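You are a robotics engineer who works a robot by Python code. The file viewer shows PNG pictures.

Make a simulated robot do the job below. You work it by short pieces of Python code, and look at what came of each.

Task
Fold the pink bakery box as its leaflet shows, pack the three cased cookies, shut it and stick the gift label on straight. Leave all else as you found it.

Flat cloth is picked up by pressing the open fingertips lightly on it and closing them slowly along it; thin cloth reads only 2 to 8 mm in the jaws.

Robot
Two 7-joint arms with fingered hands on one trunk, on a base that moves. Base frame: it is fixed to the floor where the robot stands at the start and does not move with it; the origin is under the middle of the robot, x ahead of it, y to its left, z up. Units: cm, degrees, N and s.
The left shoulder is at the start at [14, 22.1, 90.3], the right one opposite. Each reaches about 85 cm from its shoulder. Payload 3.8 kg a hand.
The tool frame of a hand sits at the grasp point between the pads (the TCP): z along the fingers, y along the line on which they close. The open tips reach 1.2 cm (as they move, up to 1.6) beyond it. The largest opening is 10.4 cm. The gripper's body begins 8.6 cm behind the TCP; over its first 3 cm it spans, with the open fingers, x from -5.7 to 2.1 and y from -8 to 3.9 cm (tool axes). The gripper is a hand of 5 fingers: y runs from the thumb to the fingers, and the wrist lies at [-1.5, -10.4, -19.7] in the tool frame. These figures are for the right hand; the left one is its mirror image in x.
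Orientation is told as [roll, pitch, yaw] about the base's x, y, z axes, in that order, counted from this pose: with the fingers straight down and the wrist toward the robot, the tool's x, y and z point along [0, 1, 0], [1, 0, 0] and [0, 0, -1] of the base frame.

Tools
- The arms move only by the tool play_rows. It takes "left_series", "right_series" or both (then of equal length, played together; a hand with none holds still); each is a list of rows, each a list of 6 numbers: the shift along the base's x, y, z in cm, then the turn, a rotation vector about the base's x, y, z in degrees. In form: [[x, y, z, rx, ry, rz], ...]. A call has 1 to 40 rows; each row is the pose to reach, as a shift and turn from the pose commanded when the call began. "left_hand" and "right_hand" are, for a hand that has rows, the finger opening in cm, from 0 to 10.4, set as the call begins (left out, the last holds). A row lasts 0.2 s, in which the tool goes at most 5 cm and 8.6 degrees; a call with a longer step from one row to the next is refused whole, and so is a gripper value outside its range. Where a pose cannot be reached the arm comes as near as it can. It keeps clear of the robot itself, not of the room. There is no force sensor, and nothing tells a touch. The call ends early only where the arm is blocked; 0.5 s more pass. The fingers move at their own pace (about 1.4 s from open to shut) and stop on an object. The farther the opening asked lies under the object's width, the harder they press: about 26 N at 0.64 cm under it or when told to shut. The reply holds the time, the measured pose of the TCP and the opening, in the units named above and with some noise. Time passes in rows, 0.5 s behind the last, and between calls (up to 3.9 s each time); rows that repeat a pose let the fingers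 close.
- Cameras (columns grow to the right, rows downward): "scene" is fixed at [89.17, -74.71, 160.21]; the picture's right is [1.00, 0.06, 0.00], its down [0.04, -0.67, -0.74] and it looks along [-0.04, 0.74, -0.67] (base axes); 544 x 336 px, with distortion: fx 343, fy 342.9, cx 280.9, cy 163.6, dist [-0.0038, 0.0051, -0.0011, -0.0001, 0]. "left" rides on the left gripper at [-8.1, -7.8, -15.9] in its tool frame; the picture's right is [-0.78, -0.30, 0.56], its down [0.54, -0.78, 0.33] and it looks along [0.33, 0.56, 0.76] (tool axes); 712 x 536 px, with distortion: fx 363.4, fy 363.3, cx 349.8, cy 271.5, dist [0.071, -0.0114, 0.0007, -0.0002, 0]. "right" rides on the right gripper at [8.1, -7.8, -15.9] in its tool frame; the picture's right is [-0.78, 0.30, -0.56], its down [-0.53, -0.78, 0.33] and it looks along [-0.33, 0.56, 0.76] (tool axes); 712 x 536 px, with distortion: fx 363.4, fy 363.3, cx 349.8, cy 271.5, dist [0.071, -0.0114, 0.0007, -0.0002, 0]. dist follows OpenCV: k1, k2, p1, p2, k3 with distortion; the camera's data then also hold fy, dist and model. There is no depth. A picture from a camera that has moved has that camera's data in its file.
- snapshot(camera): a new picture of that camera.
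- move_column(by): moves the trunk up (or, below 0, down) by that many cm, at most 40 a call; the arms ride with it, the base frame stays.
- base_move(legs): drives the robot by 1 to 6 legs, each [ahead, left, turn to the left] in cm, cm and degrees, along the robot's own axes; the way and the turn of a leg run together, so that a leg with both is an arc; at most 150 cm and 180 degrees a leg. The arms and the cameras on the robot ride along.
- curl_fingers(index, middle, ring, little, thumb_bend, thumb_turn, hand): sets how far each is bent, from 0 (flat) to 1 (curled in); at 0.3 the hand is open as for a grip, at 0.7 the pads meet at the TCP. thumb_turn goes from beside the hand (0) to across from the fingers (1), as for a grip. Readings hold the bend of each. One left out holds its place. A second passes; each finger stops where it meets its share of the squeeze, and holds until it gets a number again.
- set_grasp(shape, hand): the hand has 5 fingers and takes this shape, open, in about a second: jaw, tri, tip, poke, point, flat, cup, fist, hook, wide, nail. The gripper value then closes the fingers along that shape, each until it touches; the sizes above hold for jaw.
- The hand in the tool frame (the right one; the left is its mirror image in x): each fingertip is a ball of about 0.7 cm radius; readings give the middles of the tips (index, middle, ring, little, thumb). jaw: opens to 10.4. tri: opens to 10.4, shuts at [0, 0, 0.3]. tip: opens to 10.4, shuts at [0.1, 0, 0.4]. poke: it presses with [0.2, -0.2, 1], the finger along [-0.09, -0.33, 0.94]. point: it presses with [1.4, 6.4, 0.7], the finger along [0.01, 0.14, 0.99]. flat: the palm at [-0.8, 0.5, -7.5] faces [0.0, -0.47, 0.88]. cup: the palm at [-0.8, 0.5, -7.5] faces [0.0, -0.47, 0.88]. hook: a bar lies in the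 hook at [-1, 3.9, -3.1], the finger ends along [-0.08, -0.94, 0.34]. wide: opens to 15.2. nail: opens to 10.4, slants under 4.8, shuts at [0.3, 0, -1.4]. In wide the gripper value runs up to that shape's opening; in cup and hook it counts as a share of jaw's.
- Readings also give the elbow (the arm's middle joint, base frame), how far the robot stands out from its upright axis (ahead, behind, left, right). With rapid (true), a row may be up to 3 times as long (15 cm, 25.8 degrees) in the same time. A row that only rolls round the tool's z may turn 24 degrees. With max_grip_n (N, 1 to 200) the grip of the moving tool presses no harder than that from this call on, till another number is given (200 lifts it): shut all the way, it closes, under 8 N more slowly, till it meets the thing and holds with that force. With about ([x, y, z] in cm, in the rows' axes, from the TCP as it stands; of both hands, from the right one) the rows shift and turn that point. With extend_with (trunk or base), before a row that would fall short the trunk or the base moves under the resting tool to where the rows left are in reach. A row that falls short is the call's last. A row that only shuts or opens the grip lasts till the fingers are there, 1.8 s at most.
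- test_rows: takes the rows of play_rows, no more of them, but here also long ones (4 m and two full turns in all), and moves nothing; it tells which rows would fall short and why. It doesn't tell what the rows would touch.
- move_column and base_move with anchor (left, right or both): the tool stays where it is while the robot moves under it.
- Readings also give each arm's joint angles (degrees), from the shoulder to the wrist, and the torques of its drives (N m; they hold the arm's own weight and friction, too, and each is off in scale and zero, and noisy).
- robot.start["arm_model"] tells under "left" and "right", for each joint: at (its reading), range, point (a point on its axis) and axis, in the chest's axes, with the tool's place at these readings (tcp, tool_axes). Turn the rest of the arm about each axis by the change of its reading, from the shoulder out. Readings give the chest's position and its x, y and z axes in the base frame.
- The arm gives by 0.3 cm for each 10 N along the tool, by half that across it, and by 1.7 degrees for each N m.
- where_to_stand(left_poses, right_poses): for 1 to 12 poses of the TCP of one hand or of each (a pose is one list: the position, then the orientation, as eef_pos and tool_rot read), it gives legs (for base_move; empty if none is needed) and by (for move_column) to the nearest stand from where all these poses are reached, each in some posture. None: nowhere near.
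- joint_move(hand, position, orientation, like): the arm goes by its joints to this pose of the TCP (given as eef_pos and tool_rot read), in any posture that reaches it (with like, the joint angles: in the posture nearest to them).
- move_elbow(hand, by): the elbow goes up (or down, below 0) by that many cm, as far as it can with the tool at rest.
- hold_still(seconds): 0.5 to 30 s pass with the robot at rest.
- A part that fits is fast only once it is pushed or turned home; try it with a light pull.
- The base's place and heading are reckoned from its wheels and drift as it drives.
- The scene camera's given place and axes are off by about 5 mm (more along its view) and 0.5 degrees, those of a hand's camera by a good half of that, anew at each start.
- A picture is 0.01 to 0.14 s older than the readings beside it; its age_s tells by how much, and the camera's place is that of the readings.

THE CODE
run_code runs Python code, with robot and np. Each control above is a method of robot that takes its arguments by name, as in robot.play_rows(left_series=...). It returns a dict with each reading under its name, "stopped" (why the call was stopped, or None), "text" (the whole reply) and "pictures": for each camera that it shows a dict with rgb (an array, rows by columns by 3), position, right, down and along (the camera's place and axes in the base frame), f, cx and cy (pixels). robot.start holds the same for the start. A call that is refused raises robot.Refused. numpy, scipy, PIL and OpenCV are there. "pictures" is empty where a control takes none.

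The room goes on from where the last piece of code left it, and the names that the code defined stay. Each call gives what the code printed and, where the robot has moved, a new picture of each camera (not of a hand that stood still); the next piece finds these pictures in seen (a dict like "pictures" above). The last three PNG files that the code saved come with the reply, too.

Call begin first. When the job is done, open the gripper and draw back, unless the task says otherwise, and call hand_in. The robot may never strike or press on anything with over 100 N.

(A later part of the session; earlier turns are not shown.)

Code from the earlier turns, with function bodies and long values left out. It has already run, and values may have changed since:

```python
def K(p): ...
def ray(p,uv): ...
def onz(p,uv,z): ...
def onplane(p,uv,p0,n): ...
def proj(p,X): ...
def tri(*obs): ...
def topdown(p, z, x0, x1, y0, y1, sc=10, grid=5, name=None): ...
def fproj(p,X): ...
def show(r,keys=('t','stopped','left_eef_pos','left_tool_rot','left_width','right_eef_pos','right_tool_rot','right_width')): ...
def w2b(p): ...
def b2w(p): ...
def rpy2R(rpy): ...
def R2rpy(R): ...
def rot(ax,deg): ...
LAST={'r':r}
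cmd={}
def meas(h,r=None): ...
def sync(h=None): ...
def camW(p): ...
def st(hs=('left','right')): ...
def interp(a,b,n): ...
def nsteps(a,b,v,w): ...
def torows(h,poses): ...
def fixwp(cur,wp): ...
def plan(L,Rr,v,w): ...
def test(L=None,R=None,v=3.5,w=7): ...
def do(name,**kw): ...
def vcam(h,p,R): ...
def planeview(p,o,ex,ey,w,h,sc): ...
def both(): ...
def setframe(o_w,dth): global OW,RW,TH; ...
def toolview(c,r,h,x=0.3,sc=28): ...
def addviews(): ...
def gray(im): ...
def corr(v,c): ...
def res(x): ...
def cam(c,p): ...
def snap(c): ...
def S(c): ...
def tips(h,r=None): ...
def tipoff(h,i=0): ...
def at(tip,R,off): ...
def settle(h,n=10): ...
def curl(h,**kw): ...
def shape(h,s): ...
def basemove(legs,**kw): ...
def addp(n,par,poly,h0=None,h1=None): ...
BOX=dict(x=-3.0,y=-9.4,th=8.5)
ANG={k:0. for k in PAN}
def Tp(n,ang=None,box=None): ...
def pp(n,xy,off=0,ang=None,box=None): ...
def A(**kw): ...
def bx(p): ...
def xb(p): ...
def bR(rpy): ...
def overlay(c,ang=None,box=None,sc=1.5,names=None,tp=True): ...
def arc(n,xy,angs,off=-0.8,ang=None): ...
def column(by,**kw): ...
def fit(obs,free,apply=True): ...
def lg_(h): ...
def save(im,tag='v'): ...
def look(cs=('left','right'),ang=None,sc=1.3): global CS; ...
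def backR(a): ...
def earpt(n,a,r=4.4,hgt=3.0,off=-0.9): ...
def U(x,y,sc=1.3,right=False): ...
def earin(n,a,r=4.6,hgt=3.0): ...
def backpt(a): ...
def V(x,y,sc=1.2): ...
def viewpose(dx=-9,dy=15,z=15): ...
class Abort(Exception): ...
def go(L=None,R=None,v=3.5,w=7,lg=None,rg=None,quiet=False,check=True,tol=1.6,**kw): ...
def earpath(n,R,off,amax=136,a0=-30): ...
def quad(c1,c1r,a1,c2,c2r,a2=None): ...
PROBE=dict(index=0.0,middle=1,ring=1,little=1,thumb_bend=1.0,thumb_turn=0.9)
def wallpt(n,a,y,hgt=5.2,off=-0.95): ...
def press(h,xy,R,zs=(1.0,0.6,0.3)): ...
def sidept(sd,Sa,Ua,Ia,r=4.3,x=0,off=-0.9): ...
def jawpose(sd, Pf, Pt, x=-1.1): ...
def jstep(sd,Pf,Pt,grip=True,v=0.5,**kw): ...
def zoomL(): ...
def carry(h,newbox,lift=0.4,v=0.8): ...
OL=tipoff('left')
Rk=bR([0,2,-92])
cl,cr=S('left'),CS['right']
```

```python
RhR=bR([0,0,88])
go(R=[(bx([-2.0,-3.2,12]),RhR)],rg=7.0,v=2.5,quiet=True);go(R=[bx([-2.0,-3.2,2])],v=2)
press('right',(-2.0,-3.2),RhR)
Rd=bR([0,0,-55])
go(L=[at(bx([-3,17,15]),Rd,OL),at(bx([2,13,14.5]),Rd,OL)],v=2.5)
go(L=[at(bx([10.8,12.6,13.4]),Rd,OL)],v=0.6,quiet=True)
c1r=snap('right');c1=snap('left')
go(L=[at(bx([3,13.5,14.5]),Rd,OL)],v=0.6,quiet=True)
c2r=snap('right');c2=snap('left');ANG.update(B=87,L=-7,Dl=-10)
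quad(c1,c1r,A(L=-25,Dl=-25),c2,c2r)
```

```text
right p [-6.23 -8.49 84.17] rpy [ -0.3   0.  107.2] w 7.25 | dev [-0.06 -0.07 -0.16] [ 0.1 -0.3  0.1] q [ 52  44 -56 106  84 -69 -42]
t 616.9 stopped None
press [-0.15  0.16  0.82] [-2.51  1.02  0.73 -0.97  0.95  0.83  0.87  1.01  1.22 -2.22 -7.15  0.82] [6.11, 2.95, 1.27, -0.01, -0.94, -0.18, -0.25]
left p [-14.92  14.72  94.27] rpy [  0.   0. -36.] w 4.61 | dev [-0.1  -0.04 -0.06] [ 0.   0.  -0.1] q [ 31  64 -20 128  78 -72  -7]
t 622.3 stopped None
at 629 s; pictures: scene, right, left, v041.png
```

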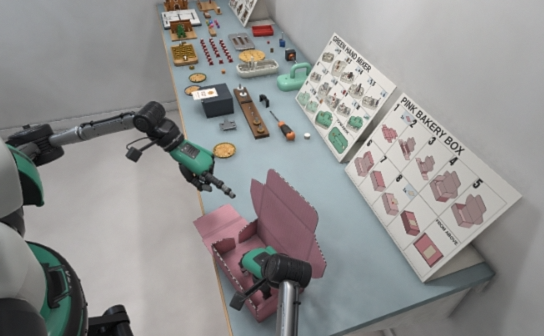

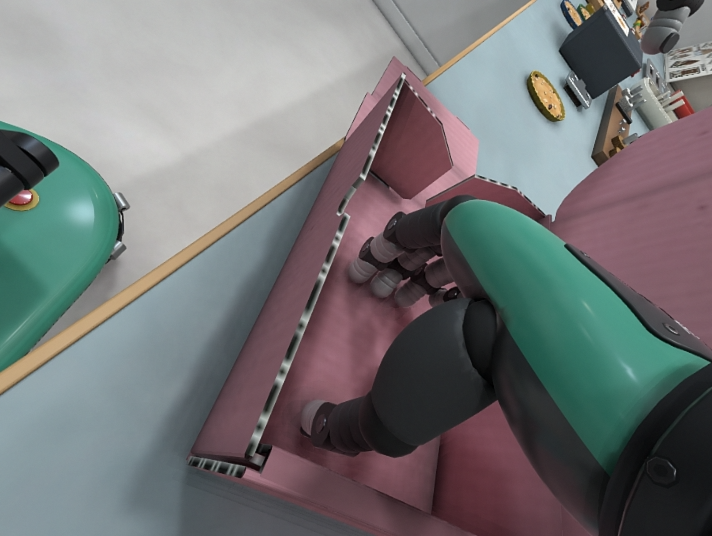

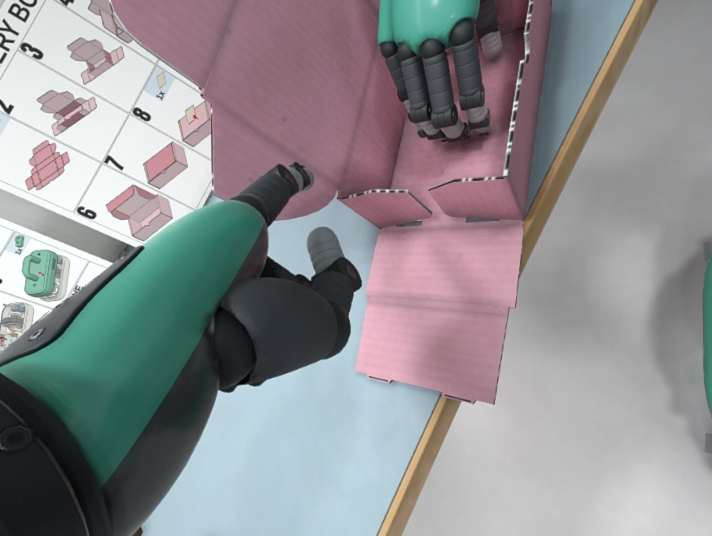

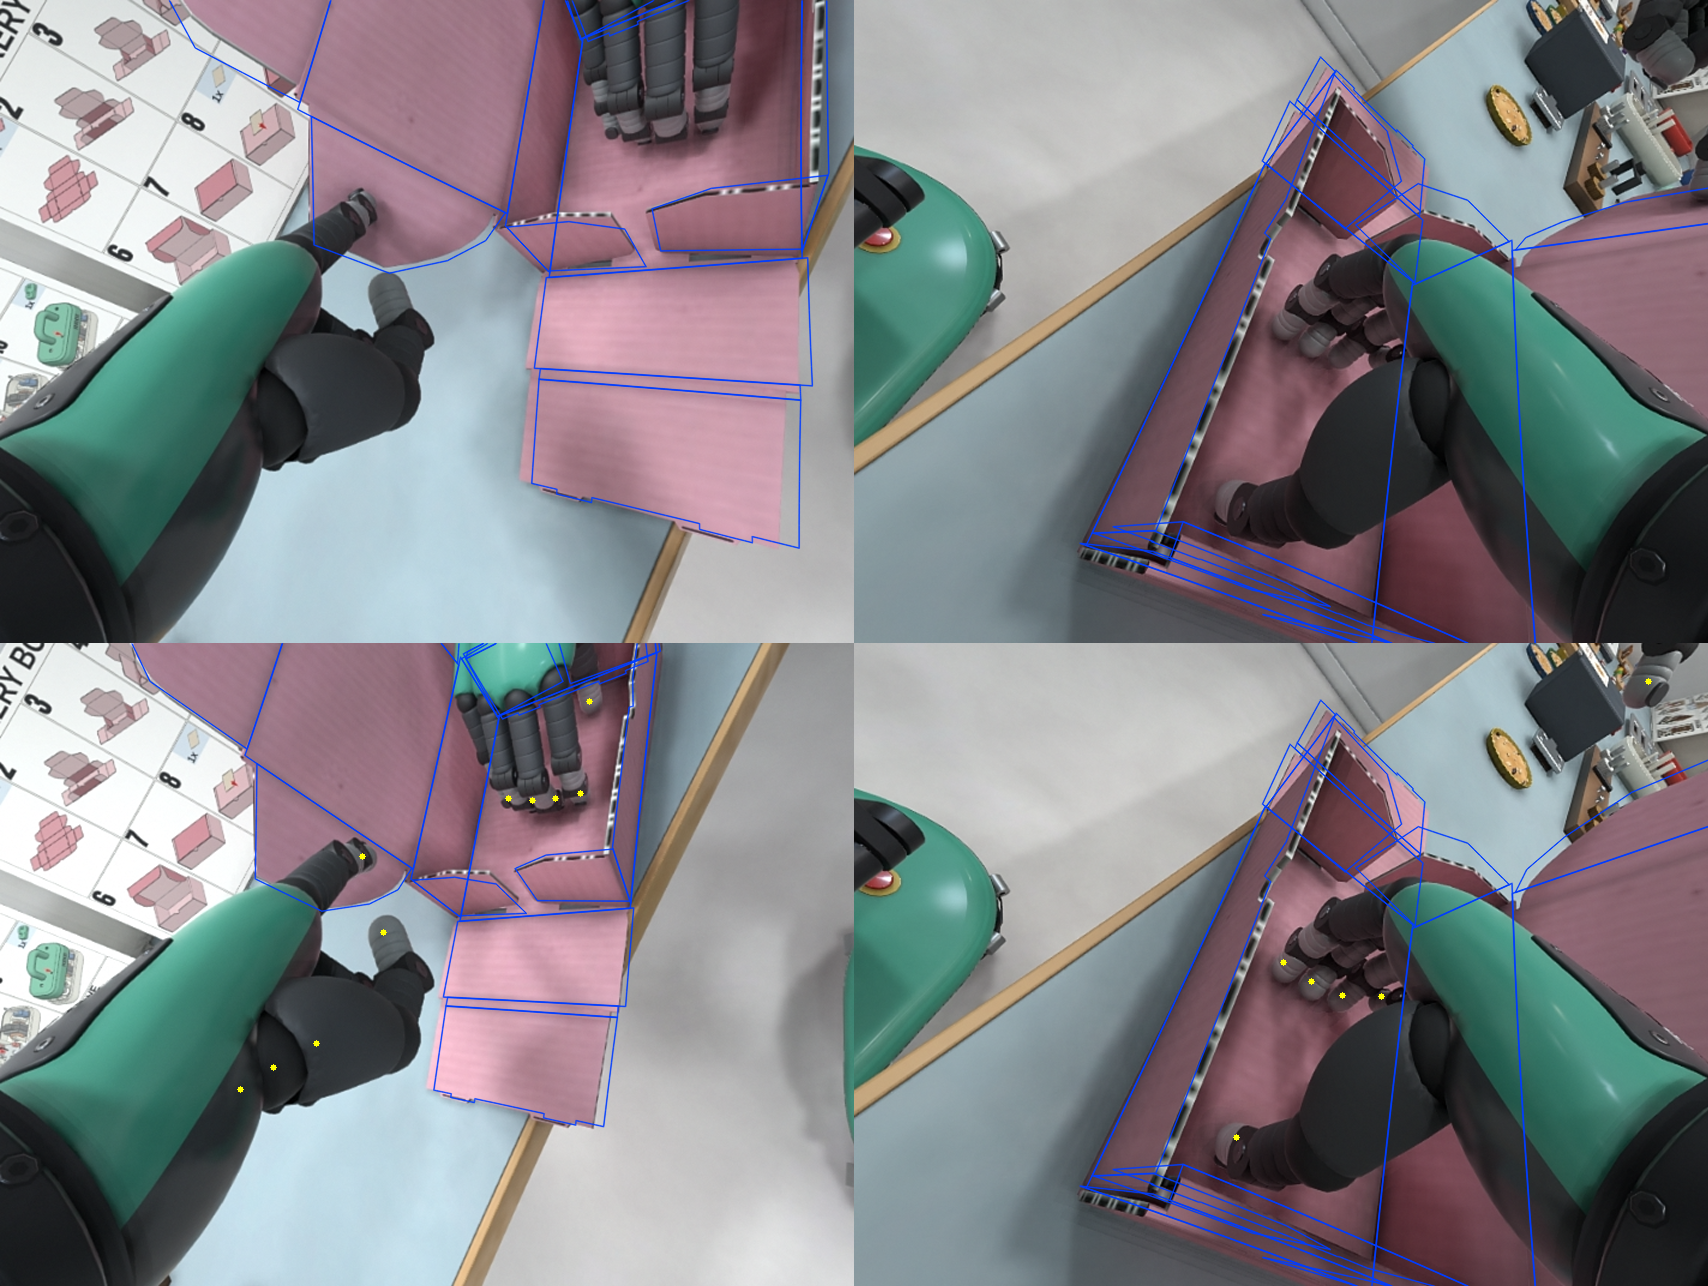

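```python
cl=S('left')
fit([(cl,'Il',(-5.8,23.7),(495,403)),(cl,'Il',(5.8,23.7),(356,371)),(cl,'Sl',(-6.5,16.7),(517,307)),(cl,'Sl',(6.5,16.7),(366,295)),(cl,'F',(-12.85,9.9),(508,177)),(cl,'eBl',(11.15,15.9),(409,191)),(cl,'eFl',(-11.15,15.9),(429,189))],['x','y','th','eBl','eFl'])
print('edge',onz(cl,(441,396),82.15),onz(cl,(377,535),82.15),'tip',bx([-4.2,21.8,0]))
Rs=bR([0,-20,-62])
wl=[at(bx([-4,19,13]),bR([0,-5,-60]),OL),at(bx([-7.5,26,5]),Rs,OL),at(bx([-7.2,26,-2.2]),Rs,OL),at(bx([-4.4,21.9,-2.2]),Rs,OL)]
test(L=wl)
```

```text
{'x': -5.5, 'y': -4.6, 'th': 17.7, 'eBl': 94.3, 'eFl': 95.3} res [-0.  3.  0.  0. -1. -1.  0. -1. -2. -2.  4.  0. -2. -0.]
edge [-14.66  17.61  82.15] [-14.64  28.44  82.15] tip [-16.15  14.86  82.33]
every row is in reach
left fingertips at the last pose, as now bent (base frame): [[64.1, -17.0, 80.1], [55.0, -10.9, 79.7], [55.2, -9.3, 80.1], [55.5, -8.2, 80.5], [58.5, -15.0, 78.9]]
at 629 s; pictures: scene
```

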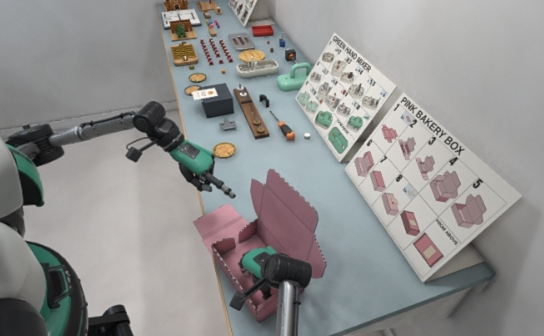

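```python
go(L=wl[:3],v=2.5);go(L=wl[3:],v=1,quiet=True)
for Sa,Ua,Ia,pt,x,yw in[(0,0,0,-20,-4.4,-62),(10,4,3,-20,-4.3,-62),(22,8,6,-20,-3.8,-64),(35,10,8,-20,-3.2,-68),(48,10,8,-18,-2.6,-72),(60,10,8,-16,-2.1,-76)]:
    go(L=[at(sidept('l',Sa,Ua,Ia,x=x),bR([0,pt,yw]),OL)],v=0.7,w=3,quiet=True)
lg_('left');ANG.update(Sl=60,Ul=10,Il=8)
look()
```

```text
left p [-25.19  24.44  74.47] rpy [  0.3 -20.1 -44.5] w 4.58 | dev [ 0.15 -0.03 -0.02] [ 0.1 -0.3 -0.1] q [-24  40  18 105 101 -65 -83]
t 632.3 stopped None
left [-13.39   9.66  91.77] [-1.98, 8.87, -1.82] [8.46, 8.01, 6.32, 3.71, 1.15, 0.76, -0.05]
at 644 s; pictures: scene, left, ov042.png
```

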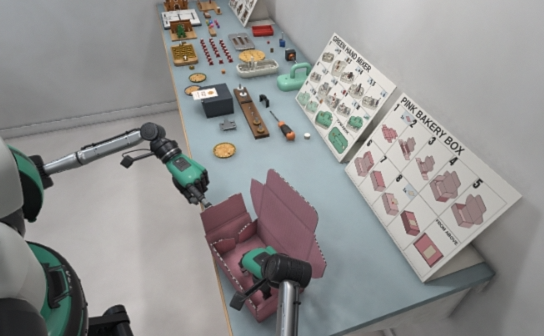

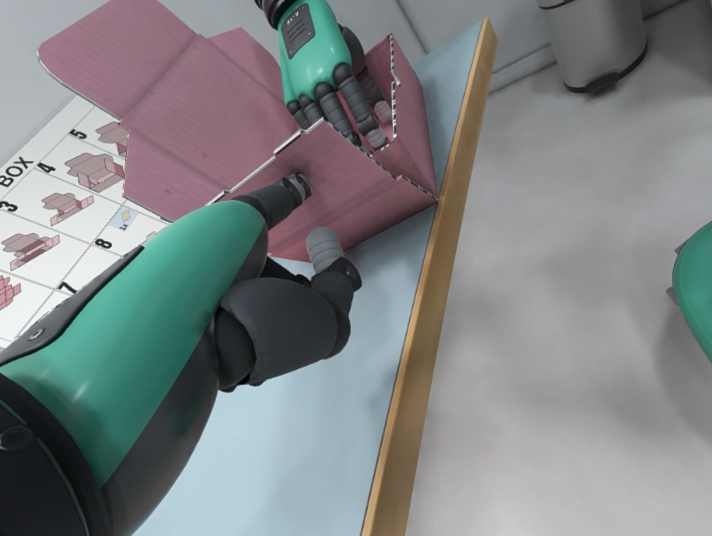

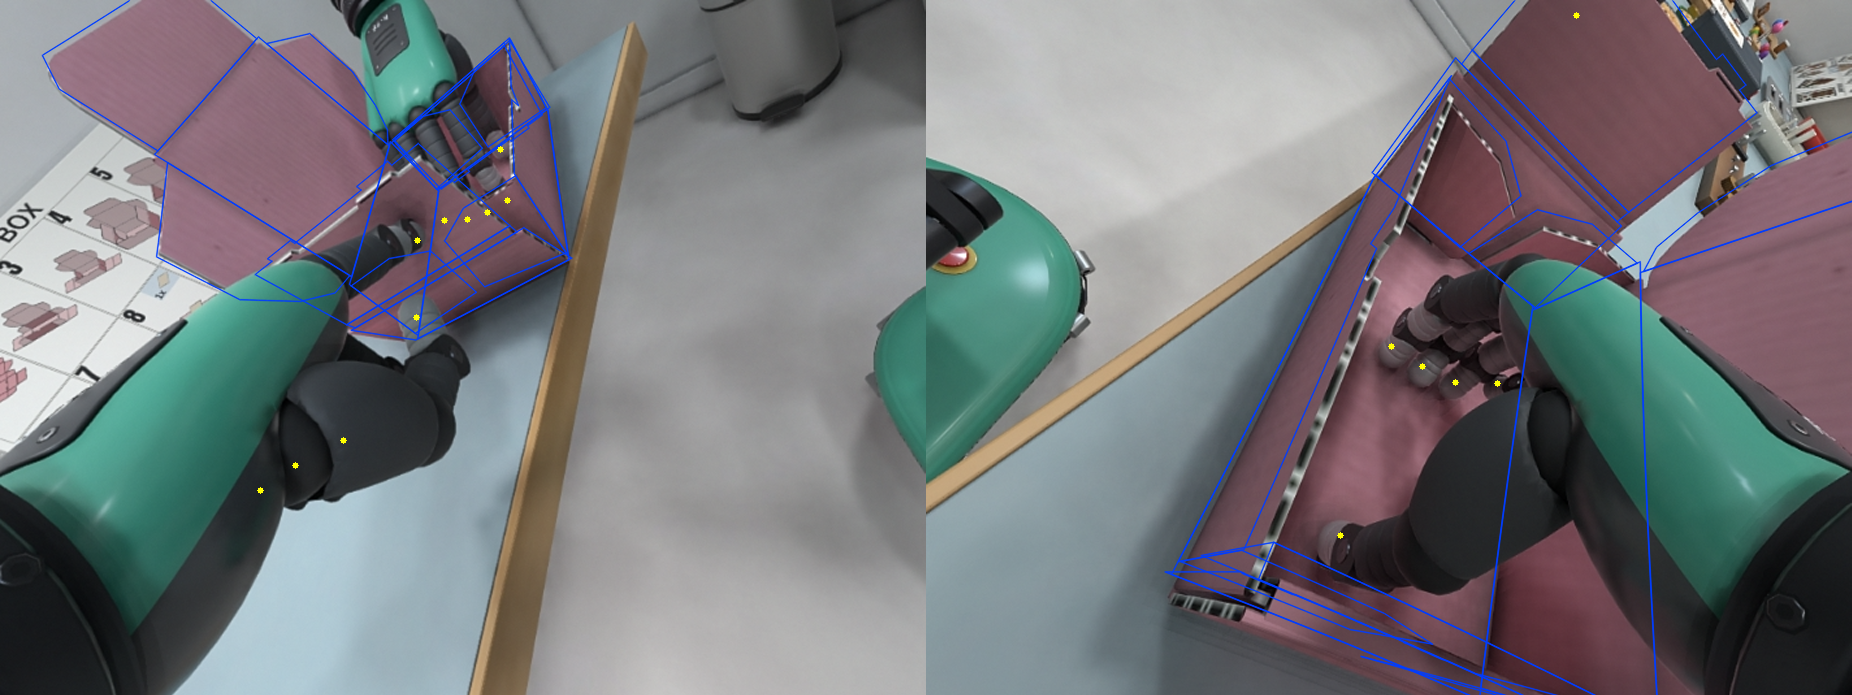

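```python
BOX['y']-=0.12
for Sa,Ua,Ia,pt,x,r_ in[(72,10,8,-13,-1.7,4.3),(84,11,9,-10,-1.4,4.2),(90,18,13,-5,-1.2,4.1),(90,30,20,0,-1.2,4.0),(90,38,27,8,-1.2,4.0),(90,48,32,16,-1.2,4.0)]:
    go(L=[at(sidept('l',Sa,Ua,Ia,x=x,r=r_),bR([0,pt,-82]),OL)],v=0.7,w=3,quiet=True);print(xb(tips('left')[0]),xb(sidept('l',Sa,Ua,Ia,x=x,r=r_)))
ANG.update(Sl=90,Ul=45,Il=30,eFl=90,eBl=90)
look()
```

```text
[-0.72 13.13 11.68] [-1.7  13.24 11.13]
[-0.88 10.73 11.82] [-1.4  10.72 11.4 ]
[-0.9   8.79 11.37] [-1.2   8.69 11.09]
[-0.37  7.11 11.15] [-1.2   7.41 10.32]
[-0.8   6.22 10.44] [-1.2   6.57  9.51]
[-0.93  5.56  9.07] [-1.2   5.95  8.5 ]
at 652 s; pictures: scene, left, ov043.png
```

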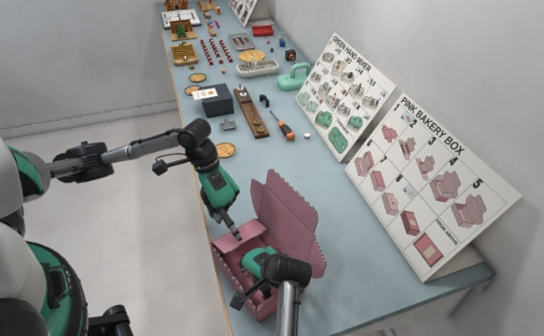

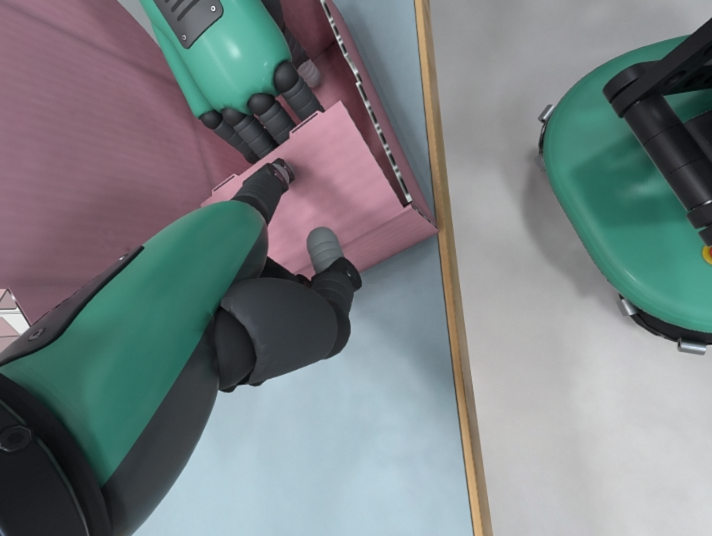

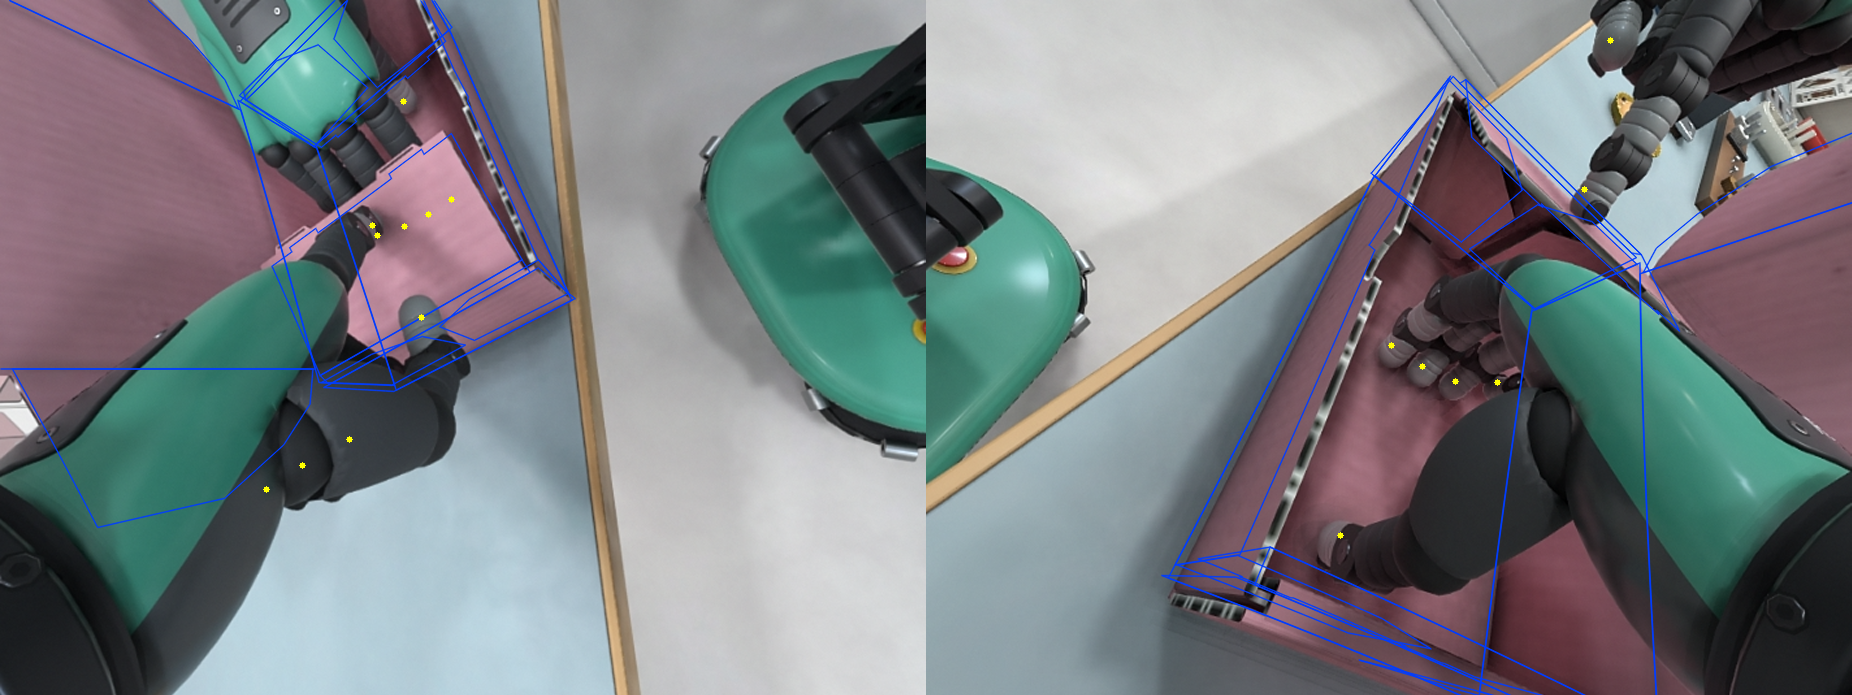

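```python
for Sa,Ua,Ia,pt,r_ in[(90,58,37,23,4.1),(90,68,42,30,4.2),(90,74,48,35,4.3),(90,80,55,38,4.5)]:
    go(L=[at(sidept('l',Sa,Ua,Ia,x=-1.2,r=r_),bR([0,pt,-83]),OL)],v=0.5,w=3,quiet=True);print(xb(tips('left')[0]),xb(sidept('l',Sa,Ua,Ia,x=-1.2,r=r_)))
c1r=snap('right');c1=snap('left')
go(L=[at(bx([-1.2,6,6.5]),bR([0,35,-83]),OL),at(bx([-1.2,7.5,9]),bR([0,30,-83]),OL),at(bx([-1.2,10,11.5]),bR([0,20,-83]),OL),at(bx([-1.5,14,14]),bR([0,10,-83]),OL)],v=0.6,w=3,quiet=True)
c2r=snap('right');c2=snap('left');ANG.update(Sl=65,Ul=52,Il=30)
go(L=[(bx([-1.5,20,15]),bR([0,-10,-88]))],v=2,quiet=True)
do('set_grasp',shape='jaw',hand='left');go(L=[None],lg=5.1,quiet=True);settle('left');print(LAST['r']['left_fingertips'])
quad(c1,c1r,A(Sl=90,Ul=80,Il=50),c2,c2r)
```

```text
[-0.55  4.82  7.99] [-1.2   5.49  7.36]
[-0.64  5.1   6.46] [-1.2   5.35  6.12]
[-0.96  4.69  5.69] [-1.2   5.45  5.13]
[-1.16  5.09  4.25] [-1.2   5.74  4.03]
[[-0.66, 3.16, 0.43], [1.13, 3.23, 0.46], [2.59, 3.42, -0.05], [4.14, 3.45, -1.21], [-0.01, -3.36, 0.34]]
at 667 s; pictures: scene, left, v044.png
```

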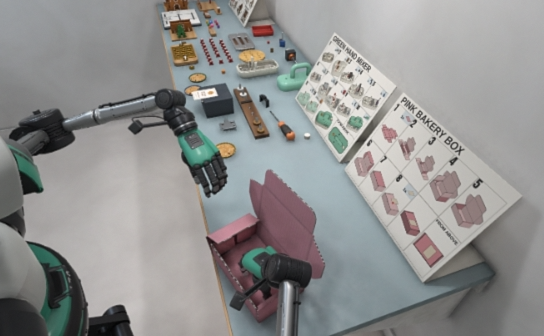

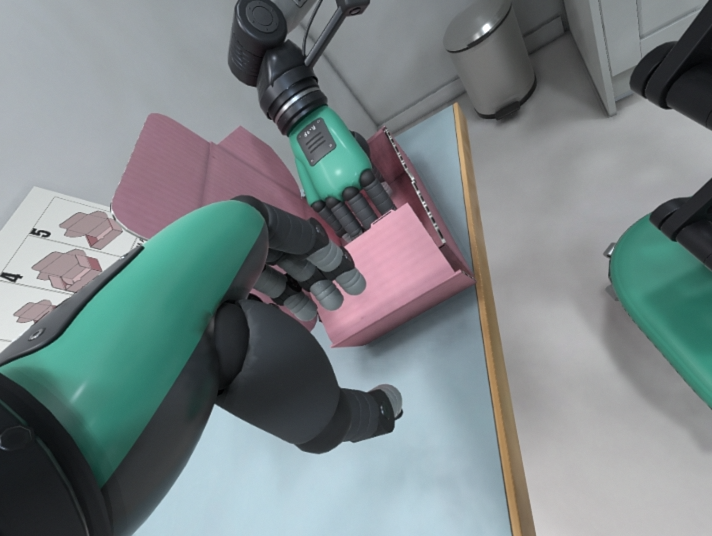

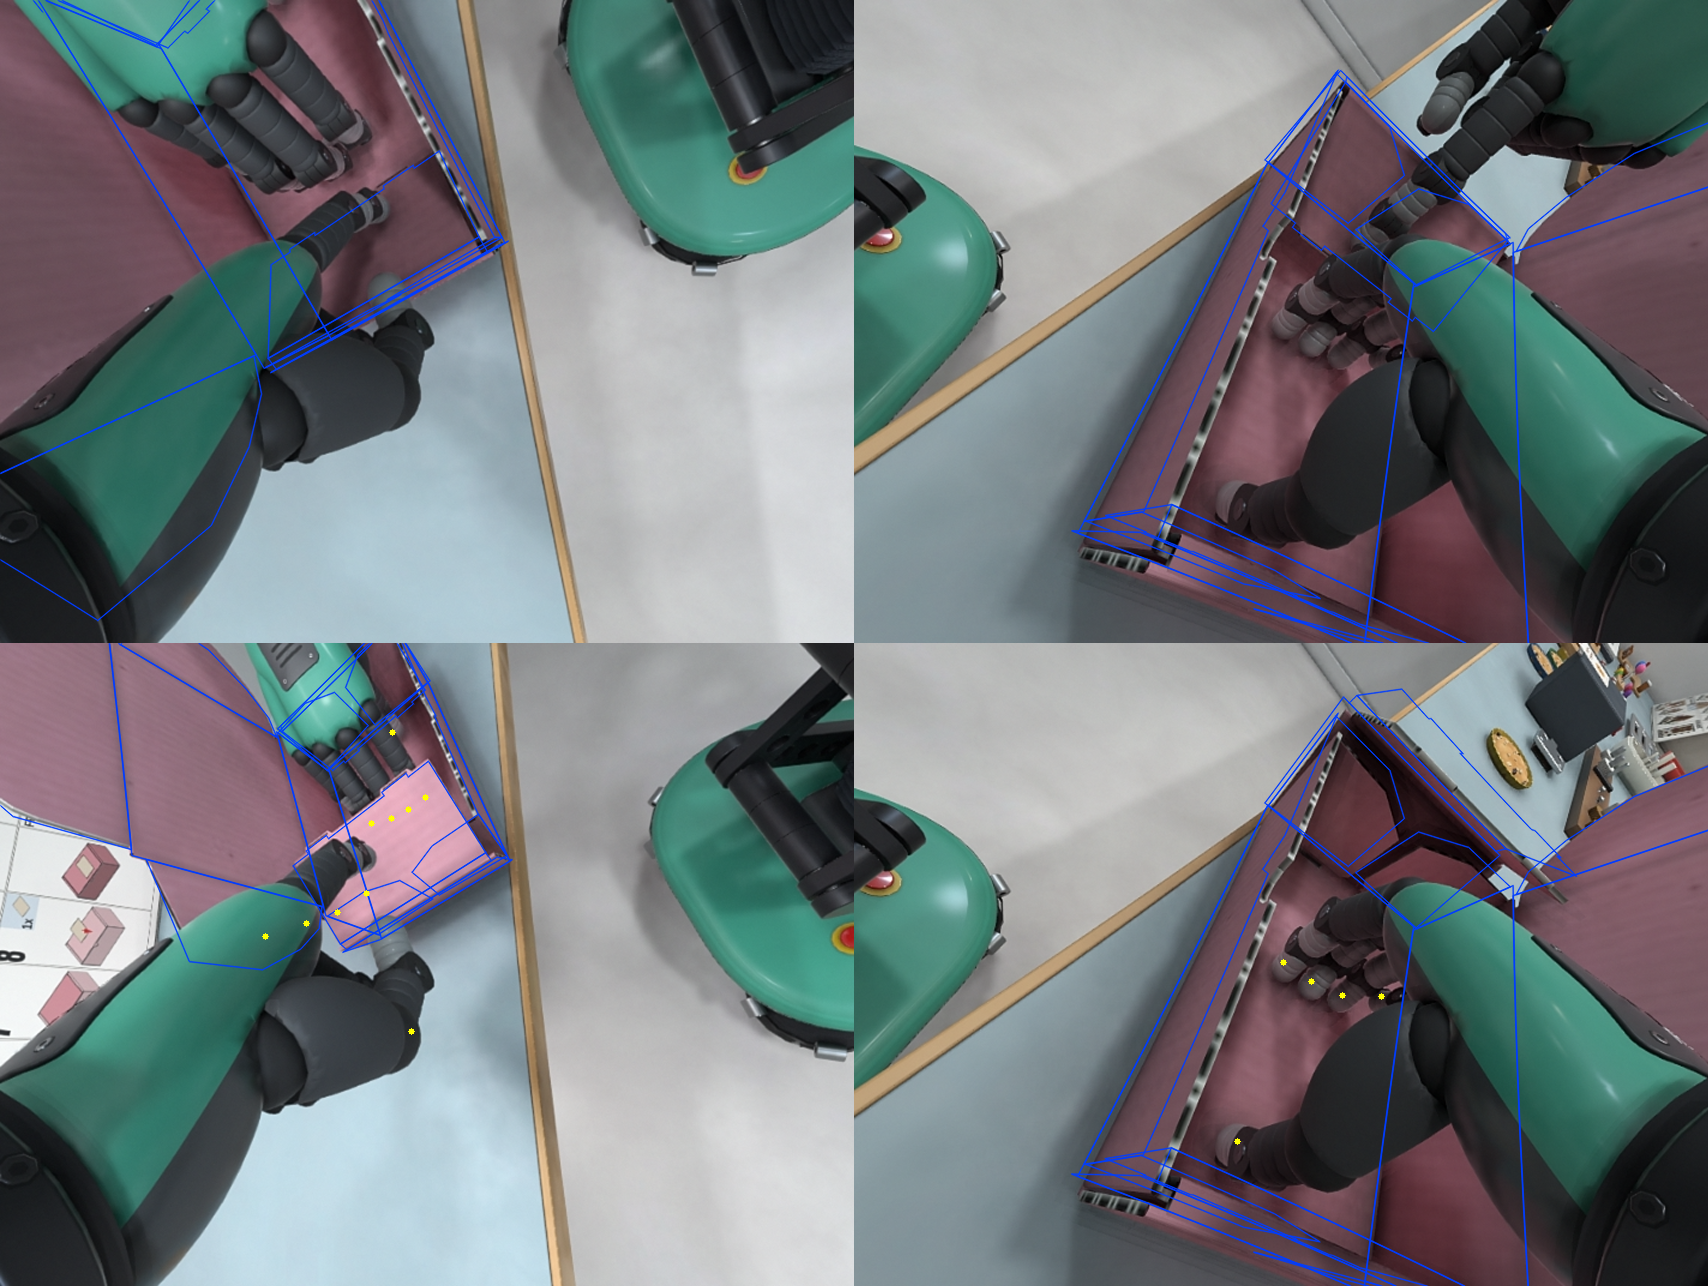

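```python
jstep('l',(11,12.5),(17.2,10.2),grip=False,v=1.5)
for Pf,Pt in[((9.8,10.2),(16.0,7.9)),((7.5,8.4),(13.7,6.1)),((5.3,7.0),(11.5,4.7))]: jstep('l',Pf,Pt,grip=False)
c1r=snap('right');c1=snap('left')
for Pf,Pt in[((5.3,5.9),(11.35,4.2)),((5.6,4.75),(11.35,3.6)),((6.15,3.75),(11.35,3.1)),((6.85,3.2),(11.35,2.9)),((7.6,3.0),(11.3,2.8))]:
    jstep('l',Pf,Pt)
c2r=snap('right');c2=snap('left');ANG.update(Sl=90,Ul=88,Il=77)
quad(c1,c1r,A(Sl=90,Ul=60,Il=35),c2,c2r)
```

```text
w 5.06/5.05 idx [-1.79 11.06 12.42] mid [ 0.   10.98 12.42] th [-1.12 17.2  10.22] dev [-0.02  0.   -0.01]
w 5.06/5.05 idx [-1.82  9.83 10.11] mid [-0.03  9.75 10.11] th [-1.16 15.97  7.92] dev [-0.05 -0.04 -0.02]
w 5.06/5.05 idx [-1.78  7.57  8.31] mid [0.01 7.49 8.31] th [-1.12 13.71  6.12] dev [-0.02  0.02 -0.02]
w 5.06/5.06 idx [-1.88  5.49  7.12] mid [-0.07  5.47  7.16] th [-1.22 11.63  4.92] dev [-0.15  0.09  0.19]
w 4.73/3.89 idx [-1.67  6.15  5.89] mid [-0.02  6.03  5.95] th [-1.11 10.81  4.67] dev [-0.07  0.25  0.12]
w 4.31/4.11 idx [-1.6   5.84  4.88] mid [0.1  5.61 4.89] th [-1.04 11.05  3.79] dev [0.09 0.08 0.09]
w 3.69/3.79 idx [-1.63  6.27  3.68] mid [0.04 6.17 3.71] th [-1.07 11.36  3.1 ] dev [ 0.05  0.08 -0.04]
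w 2.96/3.08 idx [-1.74  6.81  3.43] mid [-0.12  6.81  3.4 ] th [-1.16 11.09  3.21] dev [-0.12  0.07  0.2 ]
w 2.16/2.50 idx [-1.79  7.78  3.16] mid [-0.17  7.79  3.16] th [-1.29 10.87  3.17] dev [-0.19  0.13  0.09]
at 678 s; pictures: scene, left, v045.png
```

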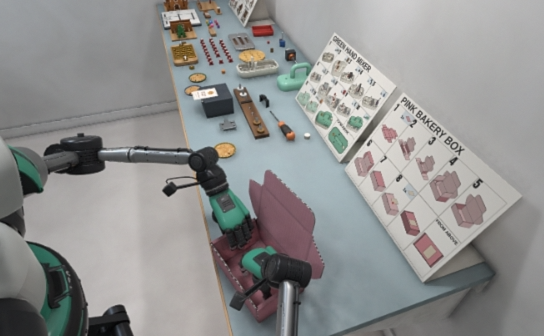

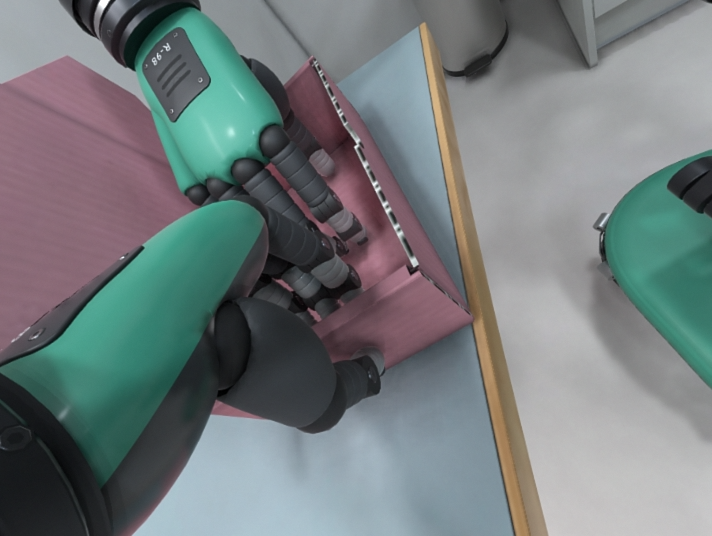

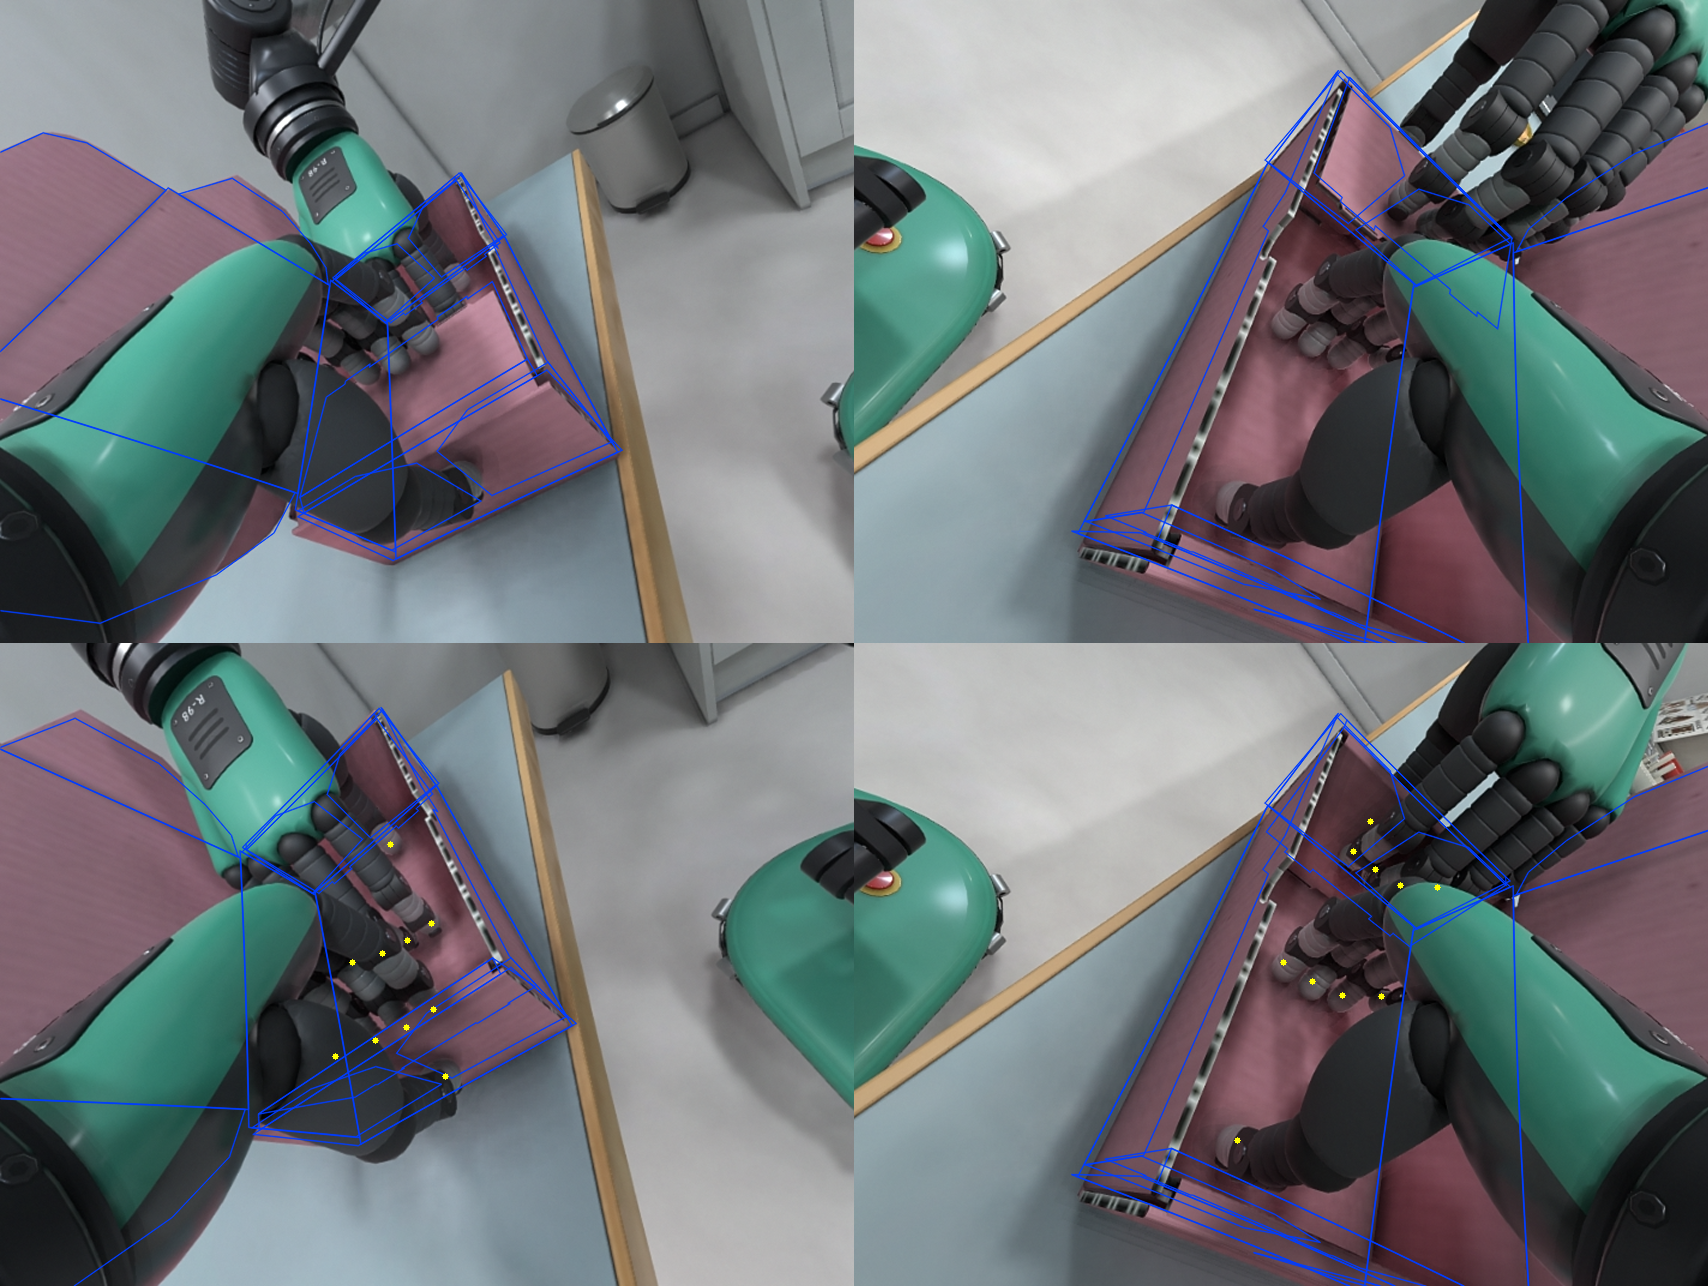

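```python
import inspect
print(BOX,ANG)
r=jstep('l',(8.3,3.1),(11.2,2.8))
st()
r=jstep('l',(8.9,3.15),(11.1,2.75))
st()
```

```text
{'x': -5.506665124246759, 'y': -4.745927900257202, 'th': 17.746939474729306} {'base': 0.0, 'F': 86.99314511770152, 'B': 87, 'L': -7, 'T': 0.0, 'eFl': 90, 'eBl': 90, 'Dl': -10, 'Sl': 90, 'Ul': 88, 'Il': 77, 'eFr': 90, 'eBr': 84.58875059220566, 'Dr': 5, 'Sr': 90, 'Ur': 90, 'Ir': 90}
w 1.37/2.01 idx [-2.    8.04  3.1 ] mid [-0.37  7.96  3.13] th [-1.35 11.01  3.16] dev [-0.26 -0.    0.  ]
left p [-9.78  4.17 85.67] rpy [  0.1  -6.1 -72.4] w 2.01 | dev [-0.26 -0.    0.  ] [-0.2 -0.2 -0.1] q [ 51  46 -53 106  90 -66 -46]
right p [-6.16 -8.24 83.33] rpy [ -0.5  -0.2 107.2] w 6.66 | dev [0.02 0.18 0.7 ] [ 0.3 -0.4  0.1] q [ 52  43 -56 106  84 -68 -43]
t 678.3 stopped None
w 0.69/1.64 idx [-1.79  8.26  3.43] mid [-0.19  8.14  3.44] th [-1.37 10.89  3.29] dev [-0.1  -0.12  0.23]
left p [-9.7   4.32 85.9 ] rpy [  0.3 -10.1 -72.9] w 1.64 | dev [-0.1  -0.12  0.23] [ 0.3 -0.2 -0.6] q [ 48  47 -51 106  94 -64 -51]
right p [-6.15 -8.26 83.33] rpy [ -0.5  -0.2 107.2] w 6.66 | dev [0.03 0.17 0.7 ] [ 0.3 -0.4  0.1] q [ 52  43 -56 106  84 -68 -43]
t 679.1 stopped None
at 679 s; pictures: scene, left
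```

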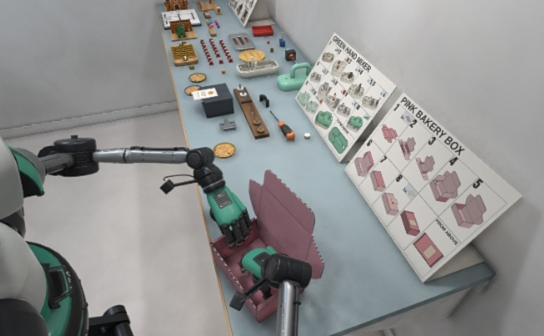

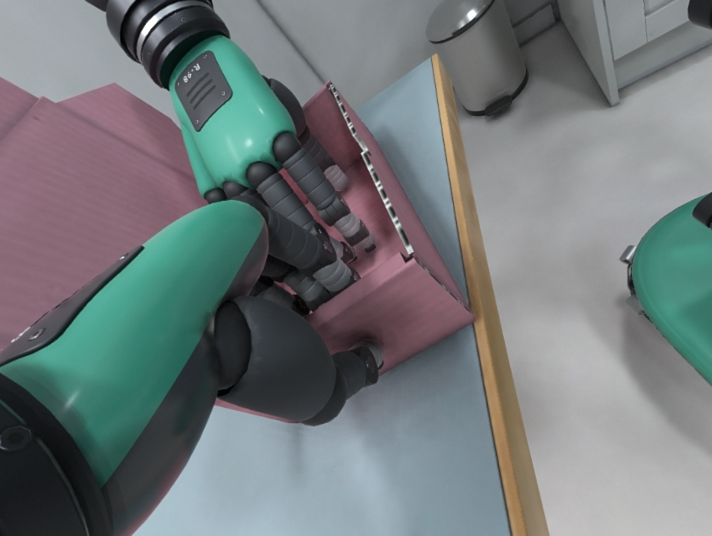

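```python
r=do('hold_still',seconds=0.5); print(r['left_width'])
jstep('l',(8.9,3.3),(11.1,2.7),grip=False,v=0.2)
r=do('hold_still',seconds=0.5); print(r['left_width'])
st()
```

```text
1.11
w 0.73/1.12 idx [-1.83  8.98  3.41] mid [-0.14  8.83  3.38] th [-1.3  10.92  3.03] dev [-0.11  0.09 -0.01]
1.13
left p [-9.73  4.55 85.72] rpy [  0.2 -15.1 -72.8] w 1.13 | dev [-0.12  0.08  0.  ] [ 0.2 -0.1 -0.5] q [ 46  48 -49 104 100 -61 -56]
right p [-6.15 -8.23 83.33] rpy [ -0.5  -0.2 107.2] w 6.67 | dev [0.02 0.19 0.7 ] [ 0.3 -0.4  0.1] q [ 52  43 -56 105  84 -68 -43]
t 683.0 stopped None
at 683 s; pictures: scene, left
```

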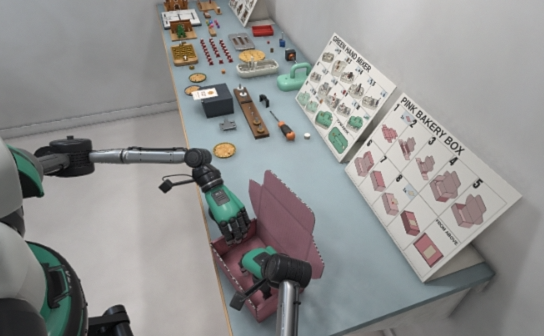

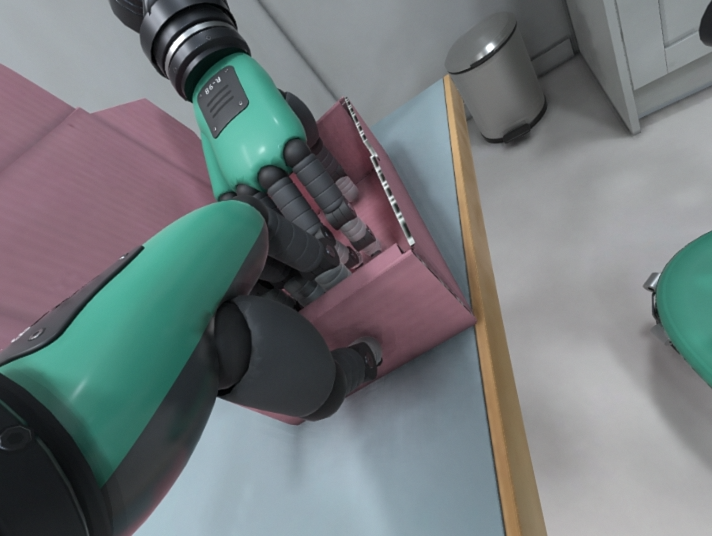

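```python
jstep('l',(8.9,2.9),(11.1,2.8),grip=False,v=0.2)
jstep('l',(8.9,2.65),(11.1,2.8),grip=False,v=0.2)
r=do('hold_still',seconds=0.5); print(r['left_width'])
go(L=[cmd['left']],lg=2.2,quiet=True)
do('hold_still',seconds=0.7)
st()
save(snap('left')['rgb'] if isinstance(snap('left'),dict) else None)
save(snap('right')['rgb'])
```

```text
w 0.65/1.11 idx [-1.89  8.87  3.  ] mid [-0.13  8.84  3.01] th [-1.2  10.73  3.03] dev [-0.05  0.02  0.07]
w 0.66/0.96 idx [-1.8   8.94  2.93] mid [-0.22  8.85  2.89] th [-1.33 10.86  3.12] dev [-0.13  0.02  0.2 ]
0.99
left p [-9.75  4.41 85.42] rpy [  0.2   3.7 -72.6] w 2.1 | dev [-0.18  0.07 -0.01] [-0.1 -0.3 -0.4] q [ 57  43 -58 106  83 -72 -39]
right p [-6.15 -8.23 83.33] rpy [ -0.5  -0.2 107.2] w 6.67 | dev [0.02 0.19 0.7 ] [ 0.3 -0.4  0.1] q [ 52  43 -56 105  84 -68 -43]
t 688.2 stopped None
at 688 s; pictures: scene, left, v046.png, v047.png
```

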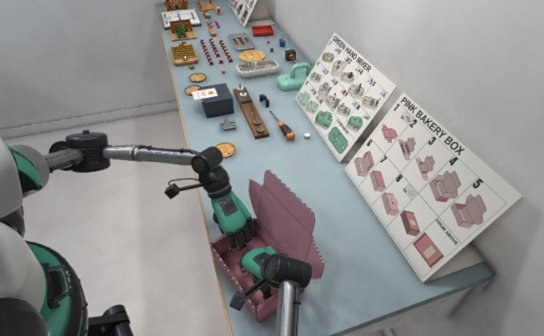

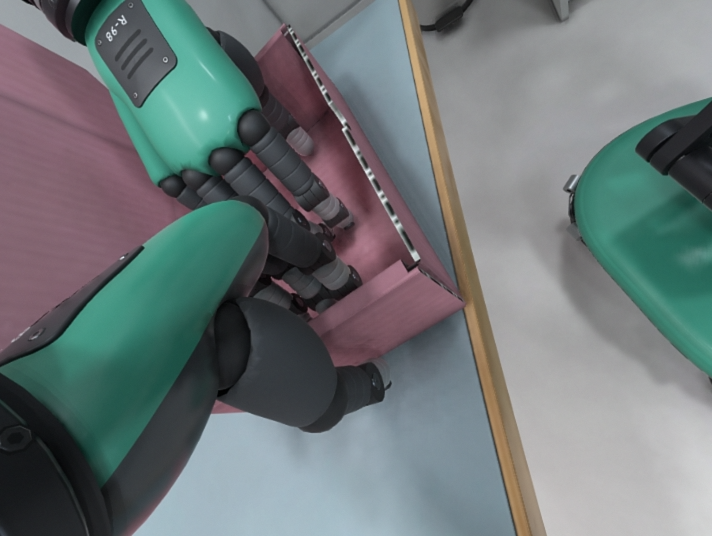

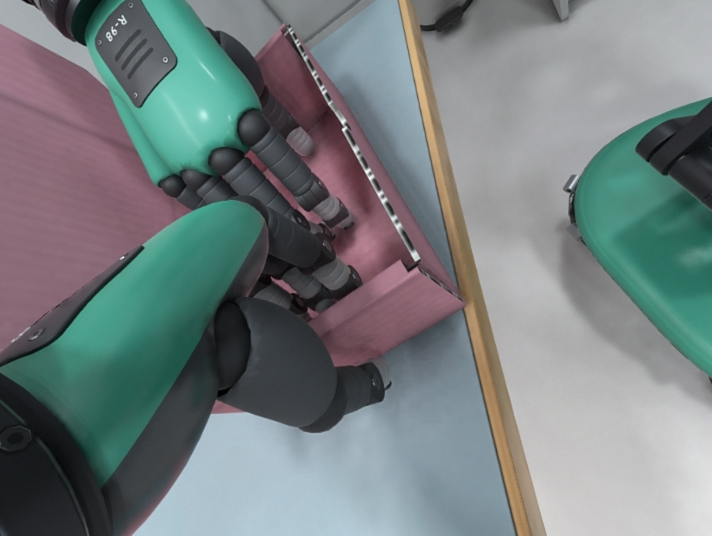

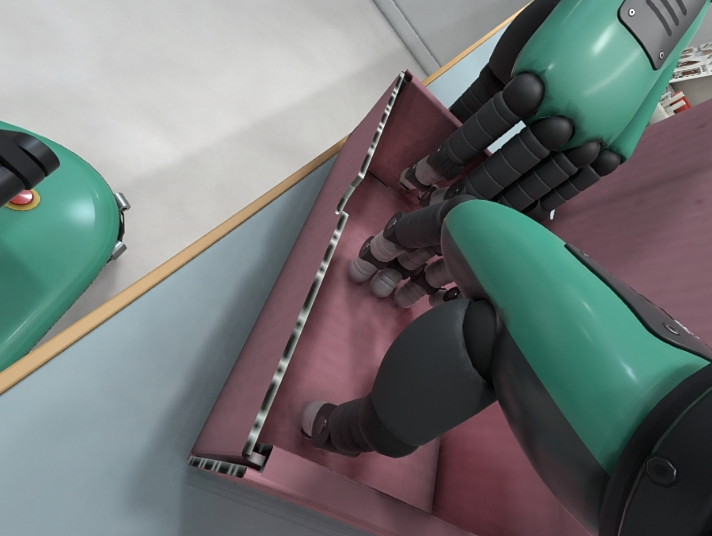

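```python
go(L=[cmd['left']],lg=5,quiet=True)
do('hold_still',seconds=0.7)
p,R=cmd['left']
go(L=[(p+np.array([0,0,8.0]),R)],v=2,quiet=True)
st()
save(snap('right')['rgb'])
```

```text
left p [-9.81  4.3  93.45] rpy [  0.2   3.6 -72.6] w 4.77 | dev [-0.24 -0.05  0.02] [-0.2 -0.3 -0.4] q [ 64  43 -54 109  88 -80 -33]
right p [-6.16 -8.23 83.33] rpy [ -0.5  -0.2 107.2] w 6.67 | dev [0.01 0.19 0.7 ] [ 0.3 -0.4  0.1] q [ 52  43 -56 105  84 -68 -43]
t 691.2 stopped None
at 691 s; pictures: scene, left, v048.png
```

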